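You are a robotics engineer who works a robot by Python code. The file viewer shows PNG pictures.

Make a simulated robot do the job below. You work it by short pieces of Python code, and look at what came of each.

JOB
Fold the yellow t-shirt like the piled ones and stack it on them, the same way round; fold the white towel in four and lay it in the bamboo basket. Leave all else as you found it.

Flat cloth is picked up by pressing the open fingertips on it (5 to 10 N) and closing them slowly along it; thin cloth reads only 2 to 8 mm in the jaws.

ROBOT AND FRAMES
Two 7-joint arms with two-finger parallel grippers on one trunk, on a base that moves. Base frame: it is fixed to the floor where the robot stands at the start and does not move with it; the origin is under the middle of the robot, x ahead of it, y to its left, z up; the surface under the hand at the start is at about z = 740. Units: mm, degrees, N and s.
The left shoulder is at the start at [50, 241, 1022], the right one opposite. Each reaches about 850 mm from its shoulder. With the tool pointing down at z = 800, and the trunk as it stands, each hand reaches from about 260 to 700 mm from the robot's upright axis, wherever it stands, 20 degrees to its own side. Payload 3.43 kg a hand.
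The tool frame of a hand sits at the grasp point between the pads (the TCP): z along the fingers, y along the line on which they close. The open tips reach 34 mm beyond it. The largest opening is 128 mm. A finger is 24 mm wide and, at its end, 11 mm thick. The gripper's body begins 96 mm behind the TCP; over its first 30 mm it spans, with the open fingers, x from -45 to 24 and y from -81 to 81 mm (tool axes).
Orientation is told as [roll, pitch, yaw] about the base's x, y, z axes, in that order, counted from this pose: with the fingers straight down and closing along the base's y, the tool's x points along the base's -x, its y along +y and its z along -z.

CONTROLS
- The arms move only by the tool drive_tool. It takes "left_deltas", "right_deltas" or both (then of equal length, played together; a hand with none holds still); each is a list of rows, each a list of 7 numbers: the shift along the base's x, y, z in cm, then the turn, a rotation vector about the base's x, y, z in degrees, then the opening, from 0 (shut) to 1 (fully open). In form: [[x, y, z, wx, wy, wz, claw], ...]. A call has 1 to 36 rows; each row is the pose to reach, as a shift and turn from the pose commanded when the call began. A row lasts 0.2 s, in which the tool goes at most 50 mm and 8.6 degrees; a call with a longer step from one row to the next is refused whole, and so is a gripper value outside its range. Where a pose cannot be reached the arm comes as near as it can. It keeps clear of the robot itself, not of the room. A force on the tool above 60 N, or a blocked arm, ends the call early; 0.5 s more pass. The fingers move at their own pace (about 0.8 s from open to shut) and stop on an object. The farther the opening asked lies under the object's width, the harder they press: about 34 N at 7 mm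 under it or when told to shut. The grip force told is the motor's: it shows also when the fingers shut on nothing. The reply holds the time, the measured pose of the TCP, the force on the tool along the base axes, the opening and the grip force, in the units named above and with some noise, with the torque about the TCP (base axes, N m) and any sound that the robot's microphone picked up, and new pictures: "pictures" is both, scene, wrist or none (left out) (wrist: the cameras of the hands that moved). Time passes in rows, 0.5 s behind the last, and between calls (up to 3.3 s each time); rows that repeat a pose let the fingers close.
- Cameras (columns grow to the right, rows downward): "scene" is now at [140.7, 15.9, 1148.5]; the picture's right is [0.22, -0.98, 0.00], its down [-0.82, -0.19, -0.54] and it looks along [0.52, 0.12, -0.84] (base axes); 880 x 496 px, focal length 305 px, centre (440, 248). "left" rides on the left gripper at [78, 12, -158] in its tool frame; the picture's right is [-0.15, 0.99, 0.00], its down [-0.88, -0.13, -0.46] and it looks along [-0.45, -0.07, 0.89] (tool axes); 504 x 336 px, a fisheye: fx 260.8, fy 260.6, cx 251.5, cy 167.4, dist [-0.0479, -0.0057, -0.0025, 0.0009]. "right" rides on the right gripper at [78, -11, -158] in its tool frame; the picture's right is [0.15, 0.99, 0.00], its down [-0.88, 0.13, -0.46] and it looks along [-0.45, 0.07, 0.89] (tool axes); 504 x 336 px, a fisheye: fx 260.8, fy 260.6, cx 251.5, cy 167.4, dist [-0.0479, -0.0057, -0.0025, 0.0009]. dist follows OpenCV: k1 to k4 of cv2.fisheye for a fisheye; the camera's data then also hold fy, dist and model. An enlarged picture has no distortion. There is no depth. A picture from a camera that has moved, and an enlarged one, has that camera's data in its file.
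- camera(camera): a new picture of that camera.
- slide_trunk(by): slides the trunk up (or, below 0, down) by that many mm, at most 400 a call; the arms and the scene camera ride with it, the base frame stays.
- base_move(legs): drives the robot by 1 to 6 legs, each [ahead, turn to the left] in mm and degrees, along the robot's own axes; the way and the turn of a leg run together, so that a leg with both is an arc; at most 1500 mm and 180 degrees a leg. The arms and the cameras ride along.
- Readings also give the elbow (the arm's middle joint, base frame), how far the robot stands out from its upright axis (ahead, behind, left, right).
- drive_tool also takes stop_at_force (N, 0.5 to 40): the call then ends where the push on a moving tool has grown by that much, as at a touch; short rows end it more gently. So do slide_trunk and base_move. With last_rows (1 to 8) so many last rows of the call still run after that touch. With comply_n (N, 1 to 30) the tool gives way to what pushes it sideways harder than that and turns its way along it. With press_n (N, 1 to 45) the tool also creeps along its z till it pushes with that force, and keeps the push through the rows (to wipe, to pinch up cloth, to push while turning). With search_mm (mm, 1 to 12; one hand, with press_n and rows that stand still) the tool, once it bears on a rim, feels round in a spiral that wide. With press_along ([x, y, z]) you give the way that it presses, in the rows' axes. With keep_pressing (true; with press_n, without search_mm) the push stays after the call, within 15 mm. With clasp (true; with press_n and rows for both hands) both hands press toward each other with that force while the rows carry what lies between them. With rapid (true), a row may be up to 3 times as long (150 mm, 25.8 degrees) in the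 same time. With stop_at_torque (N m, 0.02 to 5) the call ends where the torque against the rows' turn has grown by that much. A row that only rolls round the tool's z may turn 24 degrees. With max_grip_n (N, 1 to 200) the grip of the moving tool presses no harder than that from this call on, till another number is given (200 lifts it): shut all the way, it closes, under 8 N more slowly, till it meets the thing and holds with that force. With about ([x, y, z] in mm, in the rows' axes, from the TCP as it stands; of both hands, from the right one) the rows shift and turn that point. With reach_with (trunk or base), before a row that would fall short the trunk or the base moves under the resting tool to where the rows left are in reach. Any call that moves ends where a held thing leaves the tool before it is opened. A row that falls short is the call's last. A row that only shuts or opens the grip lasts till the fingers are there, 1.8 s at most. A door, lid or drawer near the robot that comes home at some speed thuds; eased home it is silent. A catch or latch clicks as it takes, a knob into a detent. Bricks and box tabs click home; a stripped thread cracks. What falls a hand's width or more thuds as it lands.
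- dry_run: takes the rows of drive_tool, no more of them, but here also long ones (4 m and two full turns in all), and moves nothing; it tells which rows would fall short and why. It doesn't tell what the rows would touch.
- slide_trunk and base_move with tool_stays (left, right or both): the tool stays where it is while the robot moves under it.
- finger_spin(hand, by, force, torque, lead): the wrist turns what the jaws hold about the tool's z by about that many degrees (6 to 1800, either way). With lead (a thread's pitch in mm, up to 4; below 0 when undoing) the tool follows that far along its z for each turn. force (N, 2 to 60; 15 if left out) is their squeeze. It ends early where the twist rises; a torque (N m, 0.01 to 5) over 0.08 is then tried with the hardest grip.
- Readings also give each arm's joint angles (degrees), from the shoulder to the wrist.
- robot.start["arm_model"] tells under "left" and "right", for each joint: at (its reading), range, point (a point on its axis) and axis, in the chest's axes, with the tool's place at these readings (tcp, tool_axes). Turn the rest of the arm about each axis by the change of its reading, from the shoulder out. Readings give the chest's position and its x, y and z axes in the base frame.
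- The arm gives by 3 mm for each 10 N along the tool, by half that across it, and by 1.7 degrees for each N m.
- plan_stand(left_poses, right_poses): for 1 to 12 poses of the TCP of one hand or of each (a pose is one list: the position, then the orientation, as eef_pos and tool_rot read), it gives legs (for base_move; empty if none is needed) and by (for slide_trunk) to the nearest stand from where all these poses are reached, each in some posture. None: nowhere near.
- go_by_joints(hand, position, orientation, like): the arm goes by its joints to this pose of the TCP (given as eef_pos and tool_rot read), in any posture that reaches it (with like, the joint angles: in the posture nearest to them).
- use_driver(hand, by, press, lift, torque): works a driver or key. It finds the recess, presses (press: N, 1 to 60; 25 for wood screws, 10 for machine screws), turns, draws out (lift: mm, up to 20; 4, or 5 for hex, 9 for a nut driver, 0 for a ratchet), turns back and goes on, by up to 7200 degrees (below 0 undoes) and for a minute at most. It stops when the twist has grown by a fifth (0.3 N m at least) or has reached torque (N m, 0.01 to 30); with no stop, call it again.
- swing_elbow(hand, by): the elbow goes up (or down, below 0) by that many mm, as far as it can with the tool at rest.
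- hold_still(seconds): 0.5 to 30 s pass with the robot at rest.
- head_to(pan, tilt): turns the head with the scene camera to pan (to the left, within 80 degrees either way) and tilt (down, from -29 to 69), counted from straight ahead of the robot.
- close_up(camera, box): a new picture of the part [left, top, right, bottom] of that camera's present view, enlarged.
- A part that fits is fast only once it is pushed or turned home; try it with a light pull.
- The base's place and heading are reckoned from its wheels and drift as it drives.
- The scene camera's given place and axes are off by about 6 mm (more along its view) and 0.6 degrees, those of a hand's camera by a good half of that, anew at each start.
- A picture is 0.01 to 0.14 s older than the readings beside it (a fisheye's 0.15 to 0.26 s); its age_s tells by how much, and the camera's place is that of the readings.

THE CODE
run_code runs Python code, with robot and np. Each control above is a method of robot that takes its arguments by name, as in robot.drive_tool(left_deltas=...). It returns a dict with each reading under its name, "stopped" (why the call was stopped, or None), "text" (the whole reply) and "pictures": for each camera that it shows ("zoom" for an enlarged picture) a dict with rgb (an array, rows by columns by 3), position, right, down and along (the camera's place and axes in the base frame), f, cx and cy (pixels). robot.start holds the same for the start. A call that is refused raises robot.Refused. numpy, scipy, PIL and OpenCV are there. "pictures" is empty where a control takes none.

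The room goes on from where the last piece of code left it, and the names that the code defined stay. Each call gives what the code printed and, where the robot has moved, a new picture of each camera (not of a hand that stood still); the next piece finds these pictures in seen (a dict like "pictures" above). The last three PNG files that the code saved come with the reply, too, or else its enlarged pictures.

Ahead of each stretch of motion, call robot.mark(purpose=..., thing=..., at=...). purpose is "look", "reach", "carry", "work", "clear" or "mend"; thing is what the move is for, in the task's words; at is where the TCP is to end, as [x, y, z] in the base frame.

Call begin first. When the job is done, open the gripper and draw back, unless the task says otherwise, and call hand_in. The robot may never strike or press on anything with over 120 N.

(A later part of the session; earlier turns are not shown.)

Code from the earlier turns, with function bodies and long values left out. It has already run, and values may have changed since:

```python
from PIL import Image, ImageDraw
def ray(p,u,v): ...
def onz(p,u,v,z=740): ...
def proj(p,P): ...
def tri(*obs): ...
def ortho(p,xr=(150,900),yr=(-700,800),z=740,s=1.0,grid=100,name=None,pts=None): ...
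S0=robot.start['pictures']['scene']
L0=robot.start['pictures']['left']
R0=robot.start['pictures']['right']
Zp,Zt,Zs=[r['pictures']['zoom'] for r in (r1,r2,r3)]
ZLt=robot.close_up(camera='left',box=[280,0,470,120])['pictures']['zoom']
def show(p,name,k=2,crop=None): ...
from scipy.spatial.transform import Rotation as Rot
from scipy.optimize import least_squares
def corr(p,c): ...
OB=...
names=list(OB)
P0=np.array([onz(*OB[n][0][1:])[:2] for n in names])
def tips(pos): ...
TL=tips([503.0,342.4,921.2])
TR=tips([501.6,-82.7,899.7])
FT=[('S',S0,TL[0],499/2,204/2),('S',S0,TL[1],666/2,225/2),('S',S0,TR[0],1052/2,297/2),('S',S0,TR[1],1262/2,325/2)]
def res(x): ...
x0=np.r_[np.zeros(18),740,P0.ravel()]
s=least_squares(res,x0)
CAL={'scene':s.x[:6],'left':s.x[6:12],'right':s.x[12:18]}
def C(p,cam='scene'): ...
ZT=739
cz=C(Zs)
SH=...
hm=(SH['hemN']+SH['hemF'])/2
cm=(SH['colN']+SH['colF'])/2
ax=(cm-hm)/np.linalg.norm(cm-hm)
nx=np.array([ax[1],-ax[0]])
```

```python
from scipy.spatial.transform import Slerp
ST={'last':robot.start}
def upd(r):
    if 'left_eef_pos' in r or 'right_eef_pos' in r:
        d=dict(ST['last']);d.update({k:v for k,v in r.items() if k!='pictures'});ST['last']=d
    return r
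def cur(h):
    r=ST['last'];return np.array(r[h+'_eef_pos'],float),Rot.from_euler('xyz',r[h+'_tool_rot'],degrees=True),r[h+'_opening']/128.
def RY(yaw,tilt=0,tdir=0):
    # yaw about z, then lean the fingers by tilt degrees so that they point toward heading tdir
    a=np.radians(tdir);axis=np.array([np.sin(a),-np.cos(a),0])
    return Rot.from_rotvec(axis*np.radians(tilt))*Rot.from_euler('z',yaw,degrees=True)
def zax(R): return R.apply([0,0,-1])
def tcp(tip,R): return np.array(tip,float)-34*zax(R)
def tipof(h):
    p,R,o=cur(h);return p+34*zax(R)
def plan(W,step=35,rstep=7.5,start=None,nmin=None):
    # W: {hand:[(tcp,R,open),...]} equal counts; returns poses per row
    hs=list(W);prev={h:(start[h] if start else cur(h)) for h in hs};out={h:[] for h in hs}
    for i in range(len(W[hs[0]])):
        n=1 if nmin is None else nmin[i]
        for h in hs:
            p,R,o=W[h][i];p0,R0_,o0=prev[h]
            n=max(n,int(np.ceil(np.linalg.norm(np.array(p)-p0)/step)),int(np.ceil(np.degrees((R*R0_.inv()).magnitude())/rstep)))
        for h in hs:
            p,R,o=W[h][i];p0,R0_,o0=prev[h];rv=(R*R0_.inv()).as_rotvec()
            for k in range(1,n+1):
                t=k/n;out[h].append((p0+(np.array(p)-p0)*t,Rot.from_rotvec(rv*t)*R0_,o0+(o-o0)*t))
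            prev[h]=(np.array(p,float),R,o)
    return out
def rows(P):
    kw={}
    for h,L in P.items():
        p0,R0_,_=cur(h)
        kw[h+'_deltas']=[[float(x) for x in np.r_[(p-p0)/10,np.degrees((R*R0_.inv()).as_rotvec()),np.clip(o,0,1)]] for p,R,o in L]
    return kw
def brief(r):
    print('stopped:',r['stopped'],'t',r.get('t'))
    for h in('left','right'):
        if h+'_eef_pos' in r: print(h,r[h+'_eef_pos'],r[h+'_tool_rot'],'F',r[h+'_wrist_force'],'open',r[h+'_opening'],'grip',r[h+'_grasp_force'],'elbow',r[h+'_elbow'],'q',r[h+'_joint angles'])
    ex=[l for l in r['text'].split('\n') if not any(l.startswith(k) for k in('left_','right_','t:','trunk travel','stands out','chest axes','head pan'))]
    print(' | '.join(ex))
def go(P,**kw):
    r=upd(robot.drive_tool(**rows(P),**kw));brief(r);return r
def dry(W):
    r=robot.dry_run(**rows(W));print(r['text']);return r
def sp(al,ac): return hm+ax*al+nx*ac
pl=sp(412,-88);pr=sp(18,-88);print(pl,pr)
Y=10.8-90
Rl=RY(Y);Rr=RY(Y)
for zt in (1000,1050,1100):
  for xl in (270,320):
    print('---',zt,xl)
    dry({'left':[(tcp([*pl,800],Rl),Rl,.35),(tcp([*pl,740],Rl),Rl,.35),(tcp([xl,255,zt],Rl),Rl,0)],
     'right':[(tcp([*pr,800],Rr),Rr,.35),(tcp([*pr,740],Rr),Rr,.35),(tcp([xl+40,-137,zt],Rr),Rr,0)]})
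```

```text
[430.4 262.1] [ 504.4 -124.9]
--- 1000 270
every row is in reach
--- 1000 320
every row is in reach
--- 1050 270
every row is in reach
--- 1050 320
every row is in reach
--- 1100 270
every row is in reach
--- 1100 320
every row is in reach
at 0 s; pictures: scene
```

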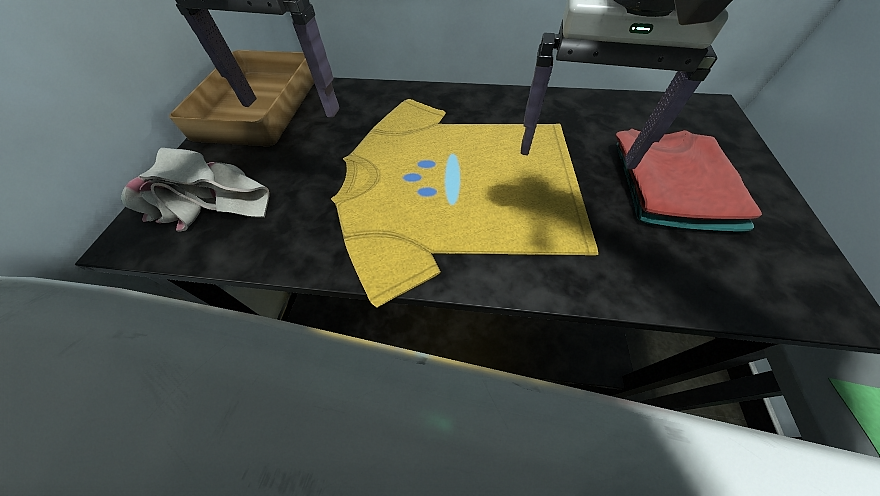

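```python
def dq(W):
    return robot.dry_run(**rows(W))['text']
for xl in (230,250):
    print('near',xl,dq({'left':[(tcp([*pl,740],Rl),Rl,.35),(tcp([xl,255,1100],Rl),Rl,0),(tcp([xl,255,1030],Rl),Rl,0)],
     'right':[(tcp([*pr,740],Rr),Rr,.35),(tcp([xl+30,-137,1100],Rr),Rr,0),(tcp([xl+30,-137,1030],Rr),Rr,0)]}))
for xl in (620,640,660,680):
    print('far L',xl,dq({'left':[(tcp([*pl,740],Rl),Rl,.35),(tcp([270,255,1100],Rl),Rl,0),(tcp([xl,255,745],Rl),Rl,0)]}))
    print('far R',xl,dq({'right':[(tcp([*pr,740],Rr),Rr,.35),(tcp([310,-137,1100],Rr),Rr,0),(tcp([xl,-137,745],Rr),Rr,0)]}))
print(robot.plan_stand(right_poses=[[730,-360,810,0,0,0]],left_poses=[[710,-200,810,0,0,0]])['text'])
print(robot.plan_stand(right_poses=[[730,-290,810,0,0,0]])['text'])
print(robot.plan_stand(left_poses=[[760,600,800,0,0,0]])['text'])
```

```text
near 230 left hand would fall short: row 2 (row 2: joint 1, 6 at its end (1 is at the shoulder); short by 10.0 mm and 0.0 degrees; another posture of the arm reaches the last pose; with reach_with the robot looks for a place from which the rows are in reach)
near 250 every row is in reach
far L 620 every row is in reach
far R 620 every row is in reach
far L 640 every row is in reach
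far R 640 every row is in reach
far L 660 every row is in reach
far R 660 right hand would fall short: row 3 (row 3: the arm is stretched; short by 11.0 mm and 0.0 degrees; no clear posture reaches the last pose from here; it does with the base 100.0 mm ahead and 0.0 to the left; it does with the tool turned by [3.0, -15.0, 0.0] degrees about the base axes; with reach_with the robot looks for a place from which the rows are in reach)
far L 680 left hand would fall short: row 3 (row 3: the arm is stretched; short by 25.0 mm and 0.0 degrees; no clear posture reaches the last pose from here; it does with the base 100.0 mm ahead and 0.0 to the left; it does with the tool turned by [6.0, -29.0, 0.0] degrees about the base axes; with reach_with the robot looks for a place from which the rows are in reach)
far R 680 right hand would fall short: row 3 (row 3: the arm is stretched; short by 38.0 mm and 0.0 degrees; no clear posture reaches the last pose from here; it does with the base 100.0 mm ahead and 0.0 to the left; it does with the tool turned by [25.0, -17.0, 0.0] degrees about the base axes; with reach_with the robot looks for a place from which the rows are in reach)
legs: None
by: None
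legs: [[0.0, -90.0], [150.0, 0.0], [0.0, 150.0]]
by: 0.0
legs: [[0.0, -90.0], [-300.0, 0.0], [0.0, 30.0]]
by: 0.0
at 0 s; pictures: scene
```

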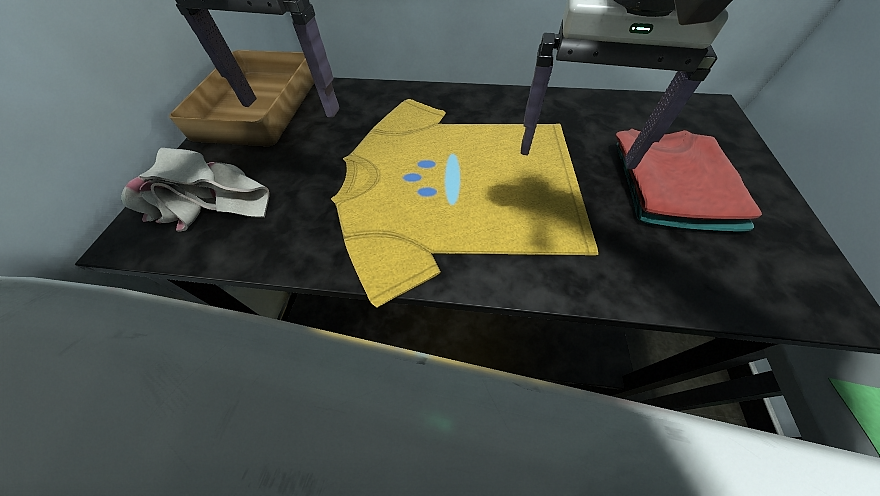

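```python
A1=robot.close_up(camera='right',box=[150,0,500,60])['pictures']['zoom']
A2=robot.close_up(camera='left',box=[0,0,330,60])['pictures']['zoom']
A3=robot.close_up(camera='scene',box=[240,270,800,460])['pictures']['zoom']
for x in (680,700,720,740,760):
    print(x,robot.plan_stand(left_poses=[[x,241,800,0,0,0]],right_poses=[[x,-241,800,0,0,0]])['text'])
```

```text
680 legs: None
by: None
700 legs: None
by: None
720 legs: None
by: None
740 legs: None
by: None
760 legs: None
by: None
at 0 s; pictures: scene, 032_zoom.png, 033_zoom.png, 034_zoom.png
```

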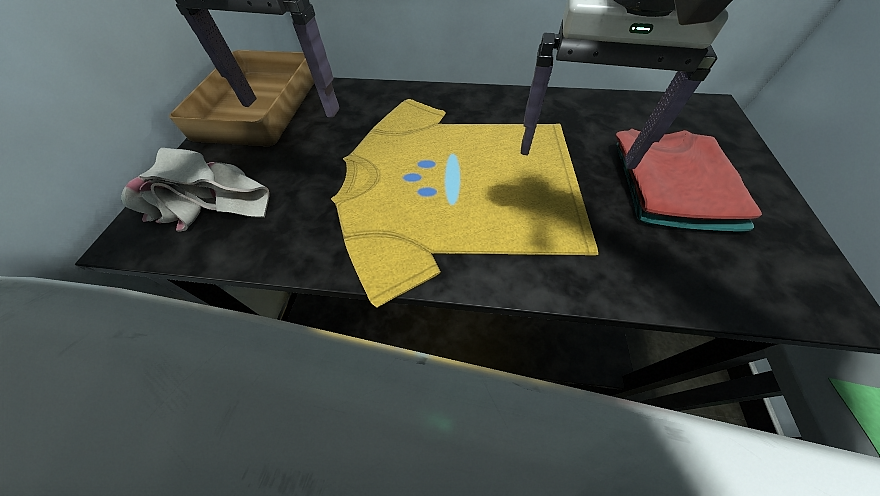

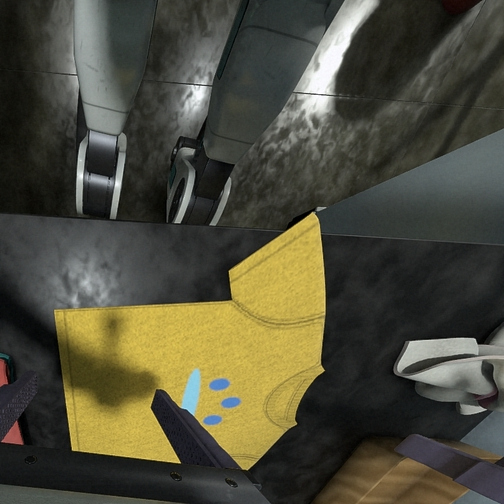

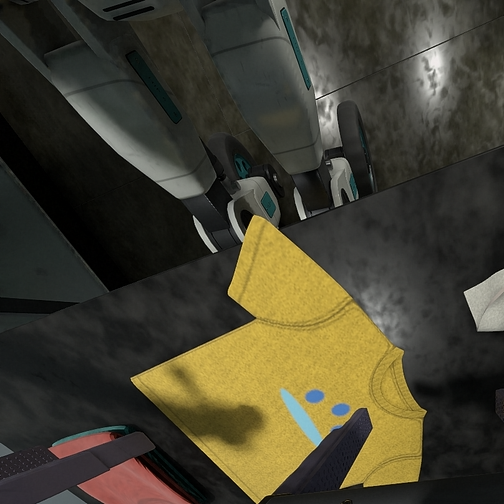

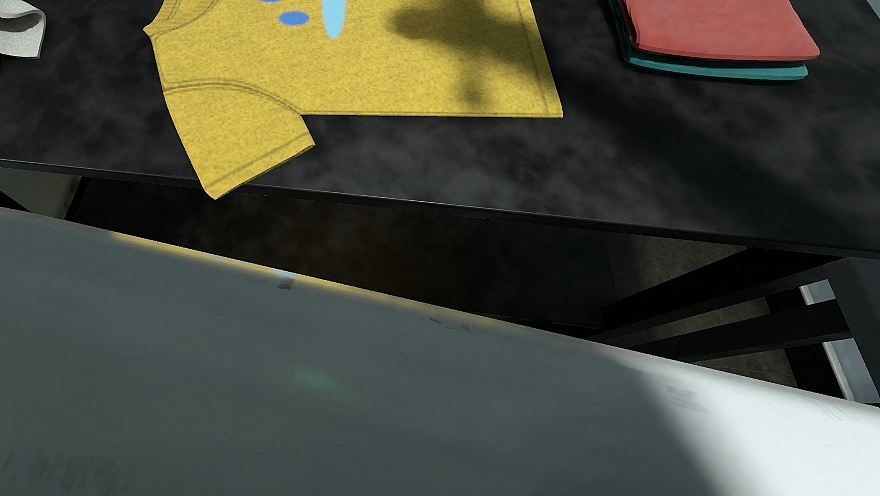

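```python
def gam(p,name,g=0.45,k=2):
    im=(255*(p['rgb']/255.)**g).astype(np.uint8)
    Image.fromarray(im).resize((im.shape[1]*k,im.shape[0]*k),Image.BICUBIC).save(name)
gam(A3,'a.png',0.4);gam(A1,'b.png',0.6);gam(A2,'c.png',0.6)
```

```text
at 0 s; pictures: a.png, b.png, c.png
```

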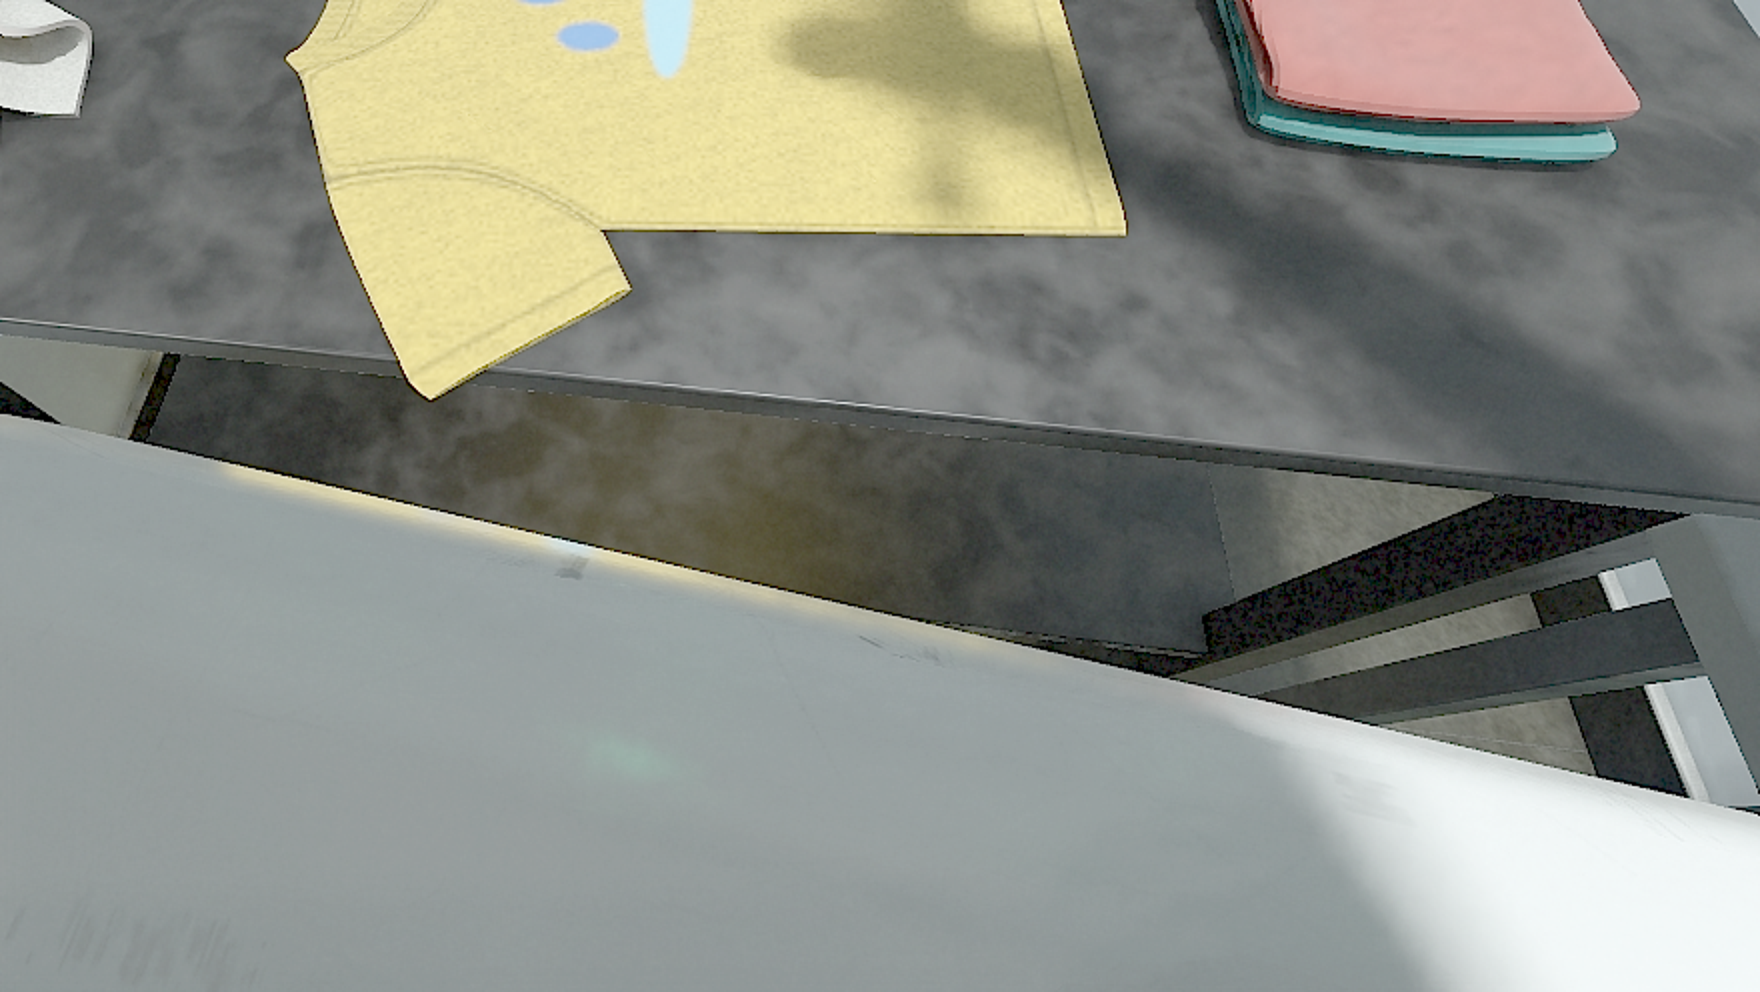

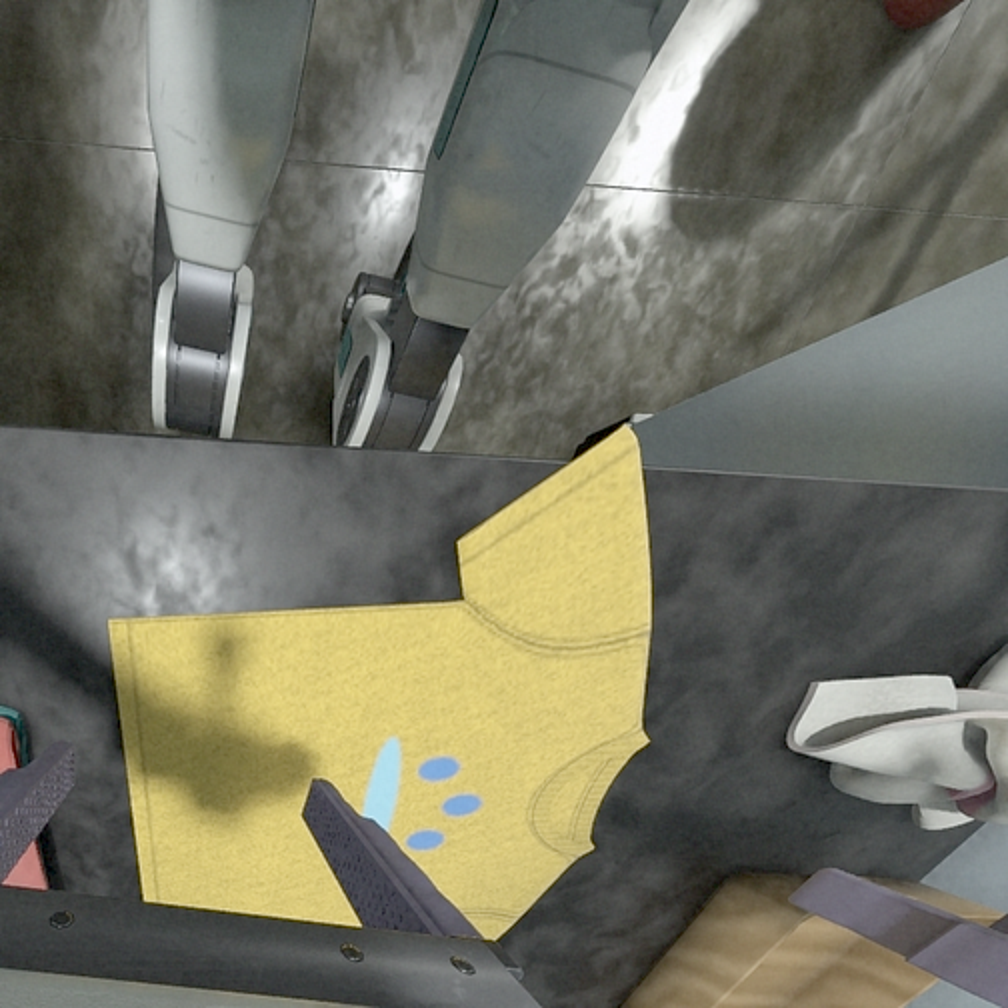

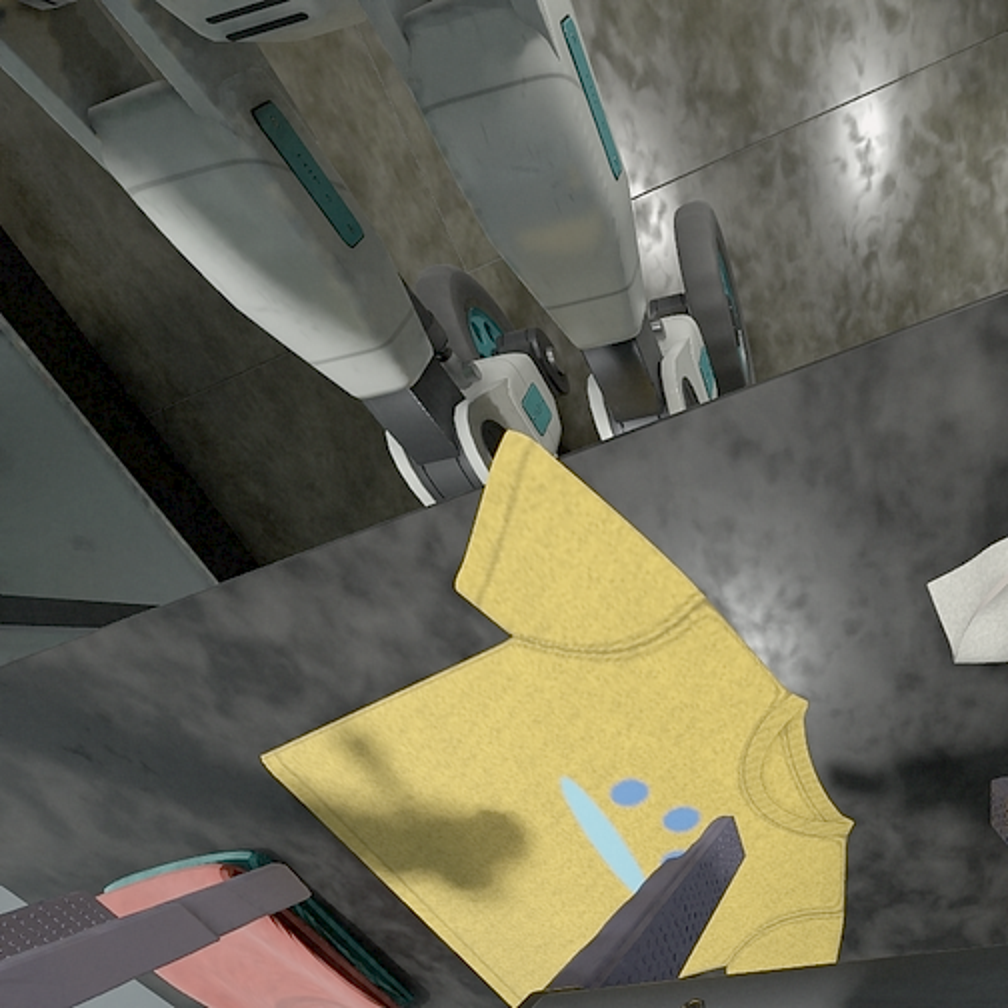

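```python
print('knee seam R',tri((C(A1,'right'),198/2,348/2),(C(A2,'left'),440/2,460/2)))
print('thigh end R',tri((C(A1,'right'),205/2,265/2),(C(A2,'left'),378/2,398/2)))
print('thigh end L',tri((C(A1,'right'),432/2,322/2),(C(A2,'left'),600/2,345/2)))
for z in (100,150,200,250,300,400):
    print(z,onz(C(A3),1205/2,655/2,z),onz(C(A3),930/2,622/2,z),onz(C(A3),150/2,440/2,z))
print([onz(C(S0),u/2,v/2,z) for z in (700,739) for u,v in [(1530,690),(1605,878),(1660,757)]])
print('wall base',onz(C(A1,'right'),640/2,420/2,0))
```

```text
knee seam R (array([ 142.8, -129.8,  411.8]), [0.6, 0.6])
thigh end R (array([ 107.7, -129. ,  462.9]), [1.4, 1.4])
thigh end L (array([ 98.6, 121.3, 445.1]), [0.4, 0.4])
100 [ 396.4 -485.1  100. ] [ 368.8 -217.   100. ] [374.5 662.8 100. ]
150 [ 384. -461.  150.] [ 357.7 -205.6  150. ] [363.2 632.5 150. ]
200 [ 371.7 -436.9  200. ] [ 346.7 -194.2  200. ] [351.9 602.2 200. ]
250 [ 359.3 -412.8  250. ] [ 335.7 -182.8  250. ] [340.5 571.9 250. ]
300 [ 347.  -388.8  300. ] [ 324.6 -171.5  300. ] [329.2 541.6 300. ]
400 [ 322.3 -340.6  400. ] [ 302.6 -148.7  400. ] [306.6 481.  400. ]
[array([ 352.2, -398.6,  700. ]), array([ 236. , -405.1,  700. ]), array([ 321.4, -468.2,  700. ]), array([ 333.7, -362.5,  739. ]), array([ 227.4, -368.4,  739. ]), array([ 305.5, -426.1,  739. ])]
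wall base [-72.3 757.    0. ]
at 0 s; pictures: none, as the robot has not moved
```

```python
def smooth(P,ease=True):
    return P
def curve(h,via,R,o,n,start=None,tr=(0,0.85),to=(0,0.7)):
    # Bezier from the present TCP through control points 'via' (last = goal), n rows, eased
    p0,R0_,o0=start if start else cur(h)
    cp=[p0]+[np.array(v,float) for v in via]
    def bz(t):
        q=list(cp)
        while len(q)>1:q=[a+(b-a)*t for a,b in zip(q,q[1:])]
        return q[0]
    ts=np.linspace(0,1,200);pts=np.array([bz(t) for t in ts]);sl=np.r_[0,np.cumsum(np.linalg.norm(np.diff(pts,axis=0),axis=1))]
    rv=(R*R0_.inv()).as_rotvec();out=[]
    for k in range(1,n+1):
        t=k/n;e=0.55*t+0.45*(3*t*t-2*t**3)
        p=bz(np.interp(e*sl[-1],sl,ts)) if sl[-1]>1e-6 else p0
        a=np.clip((t-tr[0])/(tr[1]-tr[0]),0,1);b=np.clip((t-to[0])/(to[1]-to[0]),0,1)
        out.append((p,Rot.from_rotvec(rv*a)*R0_,o0+(o-o0)*b))
    return out
OP=0.36
gl=tcp([*pl,747],Rl);gr=tcp([*pr,747],Rr)
P={'left':curve('left',[gl+[0,0,90],gl],Rl,OP,13),'right':curve('right',[gr+[0,0,90],gr],Rr,OP,13)}
print(dq(P))
robot.mark(purpose='reach',thing='yellow t-shirt',at=[float(x) for x in gl])
r=go(P)
```

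```text
every row is in reach
stopped: None t 3.1
left [429.8, 262.1, 781.2] [0.0, 0.0, -79.3] F [-2.6, 2.1, 2.1] open 46.9 grip 0.1 elbow [236.0, 487.0, 1061.0] q [103.9, 55.9, -108.1, 110.5, 95.0, -81.2, -26.3]
right [504.6, -124.8, 781.4] [-0.2, -0.2, -79.1] F [1.9, 0.5, 0.5] open 46.9 grip 0.0 elbow [333.0, -369.0, 1041.0] q [94.5, 27.9, -97.2, 86.9, -85.7, 85.4, -42.3]
left joints allow a turn about the tool's z of: [140.0, -200.0] | right joints allow a turn about the tool's z of: [210.0, -130.0] | robot x, y, heading: [1.0, 3.6, 0.0] | chest position: [-0.1, -0.1, 1021.9]
at 3 s; pictures: scene, right, left
```

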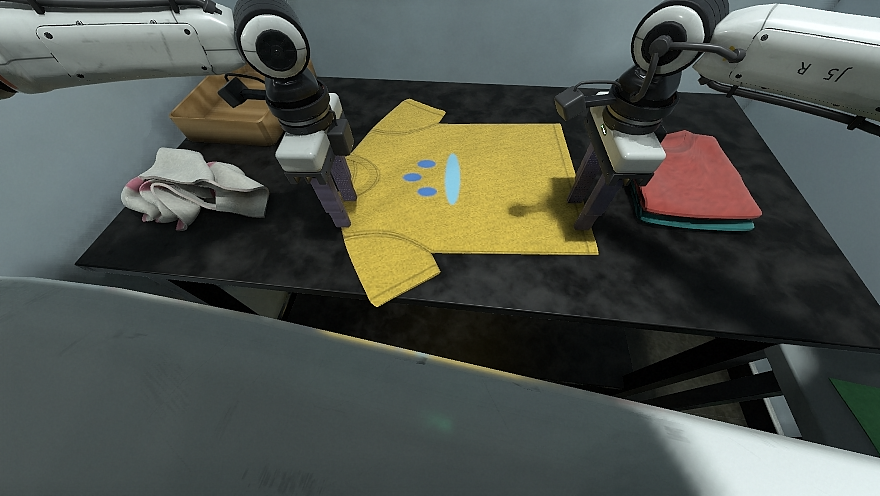

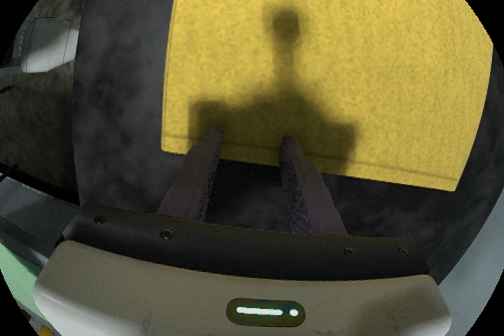

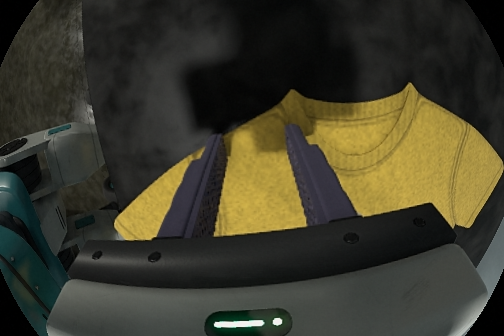

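```python
def pinch(hs,o0,press=7,hold=6,steps=6,**kw):
    os_=[o0]*hold+list(np.linspace(o0,0.11,steps+1)[1:])+[0,0]
    a={h+'_deltas':[[0,0,0,0,0,0,float(o)] for o in os_] for h in hs}
    r=upd(robot.drive_tool(**a,press_n=press,**kw));brief(r);return r
robot.mark(purpose='reach',thing='yellow t-shirt',at=[float(pl[0]),float(pl[1]),774.])
r=pinch(['left','right'],OP)
```

```text
stopped: None t 16.9
left [430.5, 261.8, 776.3] [0.4, 0.0, -79.2] F [-0.5, 0.7, 7.8] open 3.8 grip 34.6 elbow [236.0, 487.0, 1058.0] q [102.9, 55.9, -107.8, 110.6, 94.0, -80.7, -26.0]
right [504.9, -124.4, 776.4] [0.3, -0.1, -79.0] F [2.3, 0.3, 7.1] open 3.2 grip 34.1 elbow [332.0, -369.0, 1039.0] q [93.9, 28.0, -97.3, 87.2, -86.5, 84.6, -42.2]
left joints allow a turn about the tool's z of: [140.0, -200.0] | right joints allow a turn about the tool's z of: [210.0, -130.0] | robot x, y, heading: [1.0, 3.6, 0.0] | chest position: [-0.5, -0.1, 1021.9]
at 17 s; pictures: scene, right, left
```

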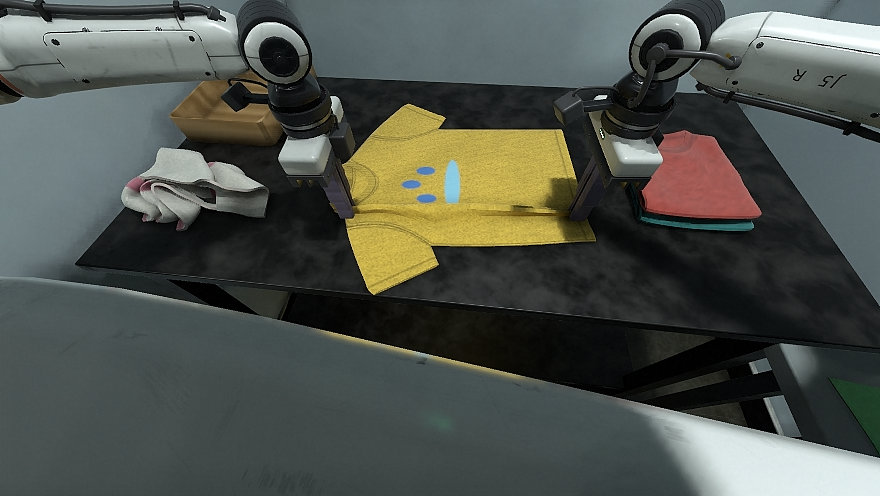

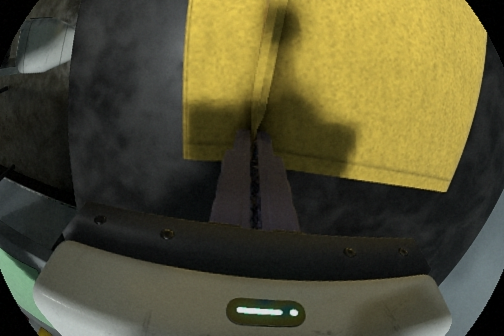

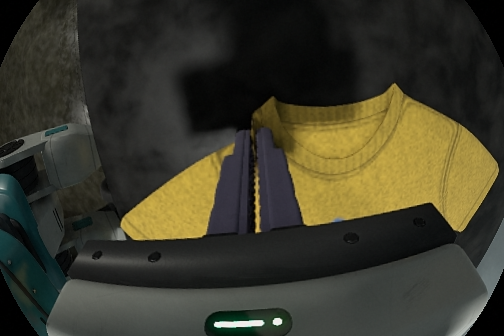

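```python
ZT=740.5
R4=RY(-86)
dv=393.5*np.array([np.sin(np.radians(4)),-np.cos(np.radians(4)),0])
gl=tcp([262,280,1098],R4);gr=gl+dv
pL,_,_=cur('left');pR,_,_=cur('right')
sL=(pL,cur('left')[1],0);sR=(pR,cur('right')[1],0)
P={'left':curve('left',[pL+[0,0,230],gl],R4,0,18,start=sL,tr=(0.2,1)),'right':curve('right',[pR+[0,0,230],gr],R4,0,18,start=sR,tr=(0.2,1))}
print([round(float(np.linalg.norm(a[0]-b[0])),1) for a,b in zip(P['left'],P['right'])])
def keepdist(P,D):
    L=[];R_=[]
    for i,(a,b) in enumerate(zip(P['left'],P['right'])):
        m=(a[0]+b[0])/2;u=(a[0]-b[0])/np.linalg.norm(a[0]-b[0]);d=D[i] if np.ndim(D) else D
        L.append((m+u*d/2,a[1],a[2]));R_.append((m-u*d/2,b[1],b[2]))
    return {'left':L,'right':R_}
P=keepdist(P,393.5)
t=dq(P);print(t)
if t.startswith('every'):
    robot.mark(purpose='work',thing='yellow t-shirt',at=[float(x) for x in gl])
    r=go(P)
```

```text
[393.3, 393.3, 393.2, 393.1, 392.9, 392.6, 392.4, 392.1, 391.8, 391.6, 391.5, 391.5, 391.7, 392.0, 392.3, 392.7, 393.1, 393.5]
left hand would fall short: row 18 (row 18: joint 1, 6 at its end (1 is at the shoulder); short by 11.0 mm and 0.0 degrees; another posture of the arm reaches the last pose; with reach_with the robot looks for a place from which the rows are in reach)
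at 17 s; pictures: scene
```

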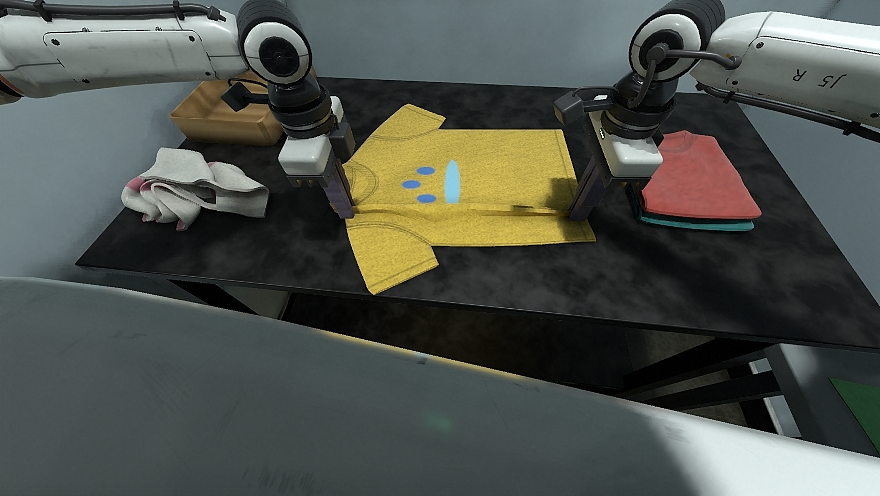

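```python
gl=tcp([262,262,1082],R4);gr=gl+dv
P={'left':curve('left',[pL+[0,0,200],gl],R4,0,18,start=sL,tr=(0.2,1)),'right':curve('right',[pR+[0,0,200],gr],R4,0,18,start=sR,tr=(0.2,1))}
P=keepdist(P,393.5)
t=dq(P);print(t)
if t.startswith('every'):
    robot.mark(purpose='work',thing='yellow t-shirt',at=[float(x) for x in gl])
    r=go(P)
```

```text
every row is in reach
stopped: None t 20.9
left [261.7, 262.5, 1113.5] [-0.4, -0.1, -85.8] F [-0.9, 2.9, 0.8] open 3.6 grip 33.9 elbow [113.0, 482.0, 1208.0] q [163.2, 54.3, -110.6, 108.0, 143.6, -115.1, -27.4]
right [288.6, -130.5, 1112.4] [-0.7, 0.1, -86.2] F [2.9, 0.2, 0.9] open 3.2 grip 33.8 elbow [217.0, -398.0, 1232.0] q [141.3, 34.0, -87.2, 100.6, -39.1, 109.9, -16.5]
left joints allow a turn about the tool's z of: [140.0, -200.0] | right joints allow a turn about the tool's z of: [210.0, -160.0] | robot x, y, heading: [1.0, 3.6, 0.0] | chest position: [0.2, 0.1, 1022.3]
at 21 s; pictures: scene, right, left
```

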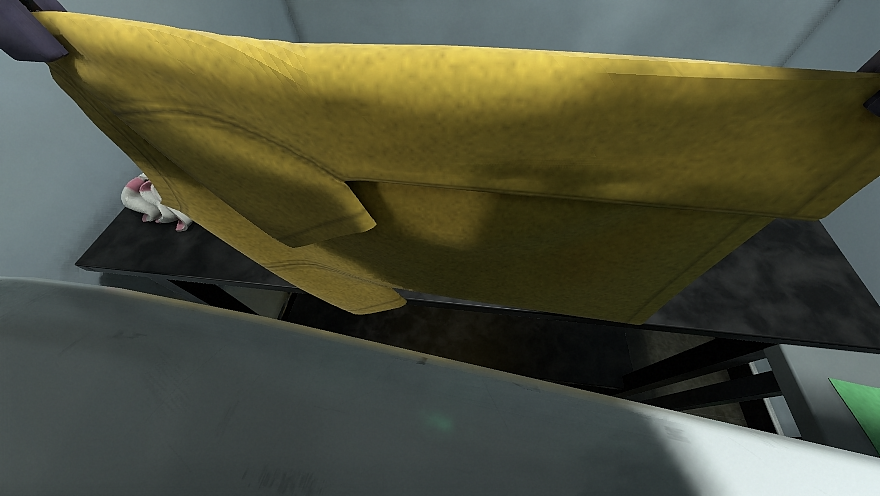

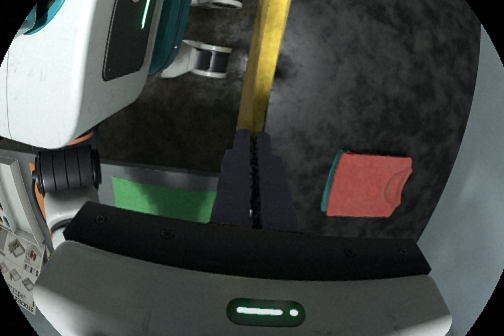

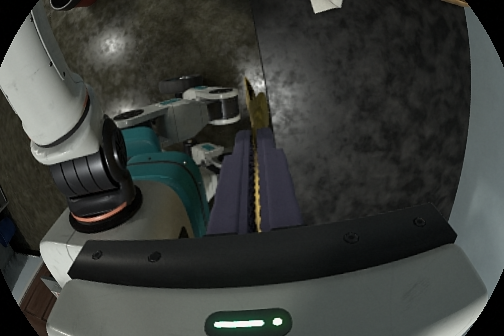

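```python
L1=C(seen['left'],'left');R1=C(seen['right'],'right')
def atY(p,u,v,y):
    o,d=ray(p,u,v);return o+d*(y-o[1])/d[1]
print('knee front L cam',atY(L1,240,105,125),onz(L1,240,105,400))
print('waist L cam',[atY(L1,203,195,y) for y in (0,50,100)])
print('chest R cam',[onz(R1,158,30,z) for z in (900,1000,1050)],'waist',[onz(R1,187,20,z) for z in (750,800,850)],'knee',onz(R1,232,60,400))
a=robot.close_up(camera='left',box=[100,50,300,250]);b=robot.close_up(camera='right',box=[300,120,440,240])
ZP2=C(b['pictures']['zoom'],'right')
ortho(ZP2,name='o1.png',z=771,xr=(470,790),yr=(-450,-150),s=2.5,grid=50)
Image.fromarray(a['pictures']['zoom']['rgb']).save('a.png')
```

```text
knee front L cam [202.1 125.  377.2] [203.8 130.5 400. ]
waist L cam [array([118. ,   0. , 746.2]), array([139.8,  50. , 823.3]), array([161.7, 100. , 900.4])]
chest R cam [array([128.7, -51.3, 900. ]), array([ 167.7,  -52. , 1000. ]), array([ 187.2,  -52.4, 1050. ])] waist [array([128.7, -23.2, 750. ]), array([142.6, -26.2, 800. ]), array([156.5, -29.1, 850. ])] knee [ 210.1 -118.   400. ]
at 22 s; pictures: o1.png, a.png
```

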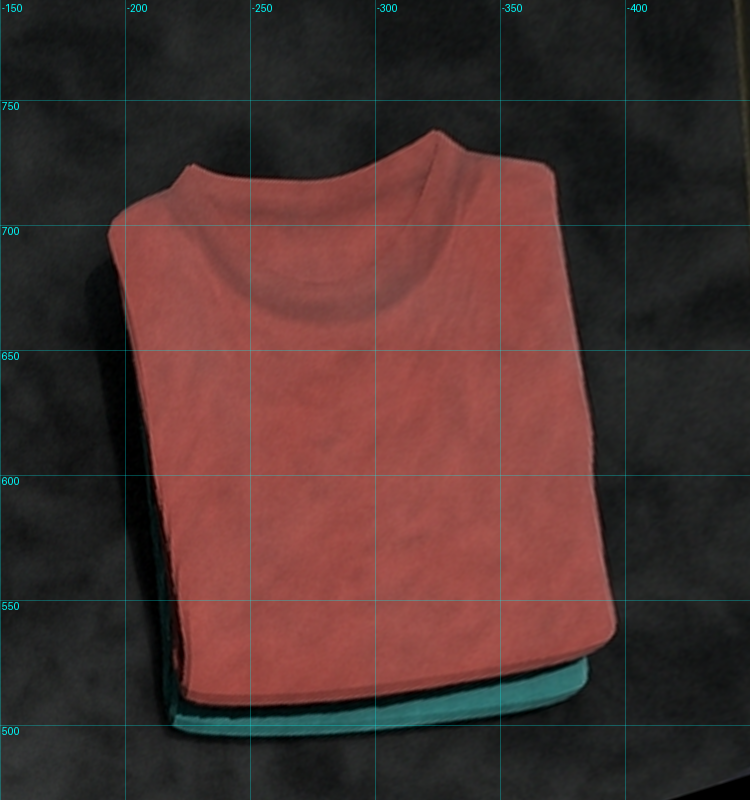

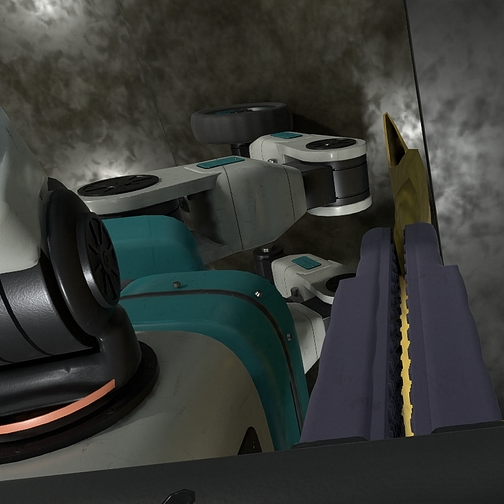

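```python
pL,rL,_=cur('left');pR,rR,_=cur('right')
gl=tcp([268,268,1036],R4);gr=gl+dv
P={'left':curve('left',[gl],R4,0,3,start=(pL,rL,0)),'right':curve('right',[gr],R4,0,3,start=(pR,rR,0))}
robot.mark(purpose='work',thing='yellow t-shirt',at=[float(gl[0]+80),float(gl[1]),float(gl[2])])
r=go(P)
r=upd(robot.base_move(legs=[[80,0]]));brief(r)
```

```text
stopped: None t 23.4
left [268.7, 268.4, 1069.6] [-0.2, -0.1, -86.2] F [-2.6, 0.1, 1.7] open 3.6 grip 33.9 elbow [123.0, 499.0, 1179.0] q [157.0, 59.7, -107.7, 115.5, 138.7, -112.0, -25.7]
right [296.3, -124.5, 1069.7] [0.2, 0.2, -86.0] F [1.4, 1.4, 1.0] open 3.2 grip 33.9 elbow [227.0, -405.0, 1218.0] q [137.8, 35.5, -88.4, 107.7, -43.0, 103.9, -15.1]
left joints allow a turn about the tool's z of: [150.0, -200.0] | right joints allow a turn about the tool's z of: [210.0, -160.0] | robot x, y, heading: [1.0, 3.6, 0.0] | chest position: [0.1, 0.1, 1022.5]
stopped: stopped in leg 1: the robot was blocked (the scanner: something stands in the base's way); the commanded pose is now the measured one t 27.3
left [323.4, 268.3, 1069.9] [-0.2, -0.1, -86.2] F [-2.2, 0.2, 1.7] open 3.6 grip 34.4 elbow [178.0, 499.0, 1180.0] q [157.0, 59.6, -107.7, 115.5, 138.8, -112.1, -25.7]
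right [351.1, -124.5, 1070.1] [0.2, 0.2, -86.0] F [1.8, 1.9, 0.3] open 3.2 grip 33.5 elbow [282.0, -405.0, 1218.0] q [137.8, 35.5, -88.4, 107.6, -43.0, 104.0, -15.1]
robot x, y, heading: [55.5, 0.5, 0.0] | chest position: [55.0, 0.1, 1022.5] | stops so far: 1 | stopped in leg 1: the robot was blocked (the scanner: something stands in the base's way); the commanded pose is now the measured one
at 27 s; pictures: scene, right, left
```

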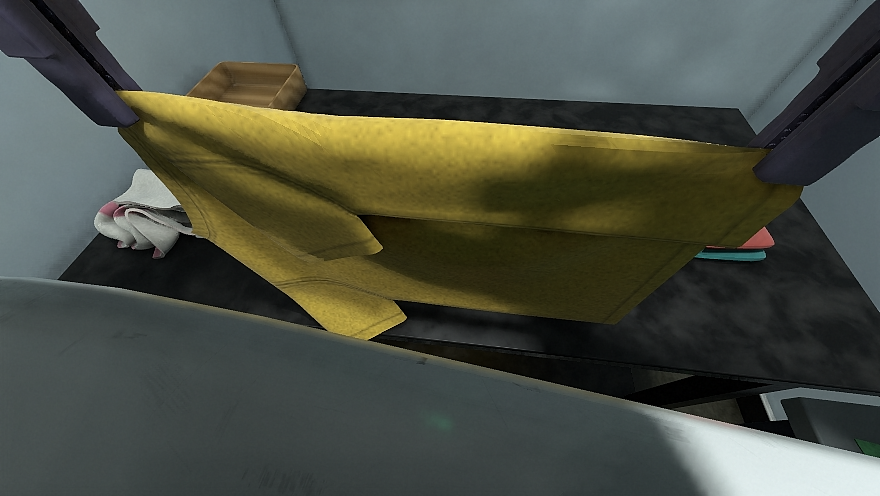

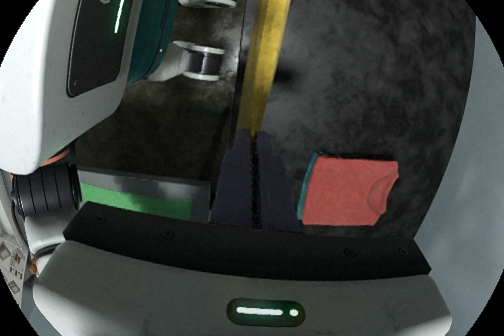

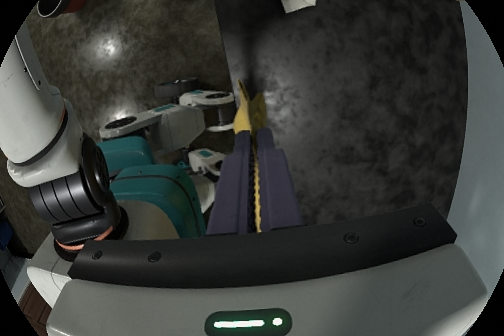

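```python
prof=[(340,1005),(362,976),(395,958),(430,938),(465,913),(500,885),(533,854),(563,822),(590,792),(611,769),(625,755),(632,748)]
P={'left':[],'right':[]}
for i,(x,z) in enumerate(prof):
    t=(i+1)/len(prof);ang=4-2.5*min(1,2*t);y=268+20*min(1,2.5*t)
    R=RY(ang-90,10*t,180)
    d=393.5*np.array([np.sin(np.radians(ang)),-np.cos(np.radians(ang)),0])
    g=tcp([x,y,z],R);P['left'].append((g,R,0));P['right'].append((g+d,R,0))
# resample to a calmer pace
def resample(P,n):
    out={}
    for h,L in P.items():
        p0,R0_,o0=cur(h);LL=[(p0,R0_,L[0][2])]+L;m=len(L)
        sl=Slerp(np.arange(m+1),Rot.concatenate([a[1] for a in LL]));pp=np.array([a[0] for a in LL]);oo=np.array([a[2] for a in LL])
        ts=np.linspace(0,m,n+1)[1:]
        out[h]=[(np.array([np.interp(t,np.arange(m+1),pp[:,k]) for k in range(3)]),sl(t),float(np.interp(t,np.arange(m+1),oo))) for t in ts]
    return out
P=resample(P,18)
t=dq(P);print(t)
if t.startswith('every'):
    robot.mark(purpose='work',thing='yellow t-shirt',at=[float(x) for x in P['left'][-1][0]])
    r=go(P)
```

```text
every row is in reach
stopped: None t 32.0
left [638.2, 288.3, 781.8] [-9.7, 0.5, -88.4] F [-1.7, 1.5, 2.1] open 3.6 grip 34.5 elbow [390.0, 358.0, 1064.0] q [100.2, 25.2, -118.9, 47.2, 116.5, -88.3, -71.4]
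right [647.8, -105.3, 782.4] [-10.0, 0.0, -88.4] F [0.3, 1.3, 2.7] open 3.2 grip 33.6 elbow [415.0, -226.0, 1036.0] q [93.5, 0.8, -106.6, 29.7, -69.5, 94.0, -63.9]
left joints allow a turn about the tool's z of: [100.0, -250.0] | right joints allow a turn about the tool's z of: [240.0, -110.0] | robot x, y, heading: [55.5, 0.5, 0.0] | chest position: [54.8, -0.0, 1022.5] | stops so far: 1
at 32 s; pictures: scene, right, left
```

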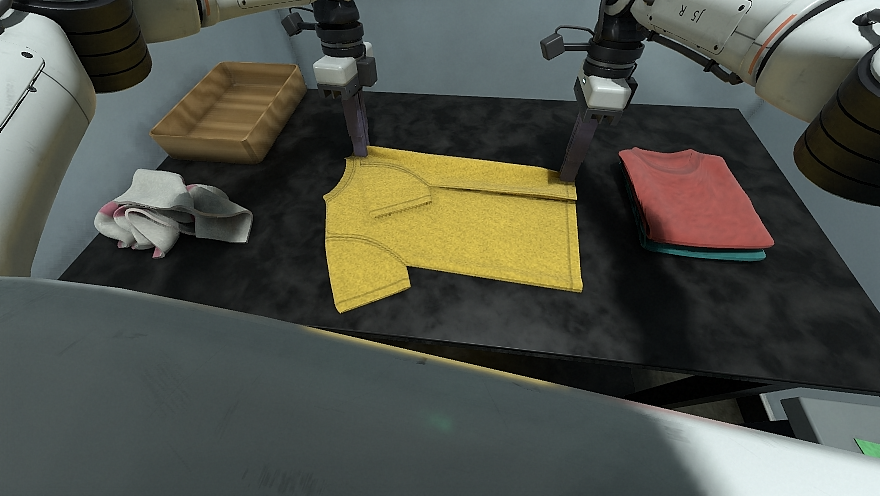

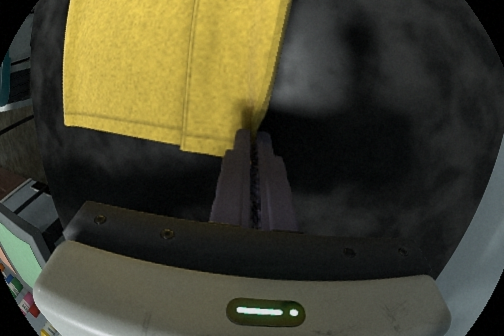

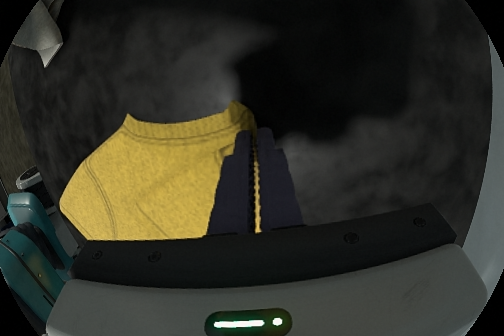

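```python
Z=C(robot.close_up(camera='scene',box=[305,130,605,325])['pictures']['zoom'])
ortho(Z,name='o1.png',z=742,xr=(270,720),yr=(-180,380),s=2.2,grid=50)
ortho(C(seen['left'],'left'),name='o2.png',z=742,xr=(270,720),yr=(-180,380),s=2.2,grid=50)
ortho(C(seen['right'],'right'),name='o3.png',z=742,xr=(270,720),yr=(-180,380),s=2.2,grid=50)
```

```text
at 32 s; pictures: o1.png, o2.png, o3.png
```

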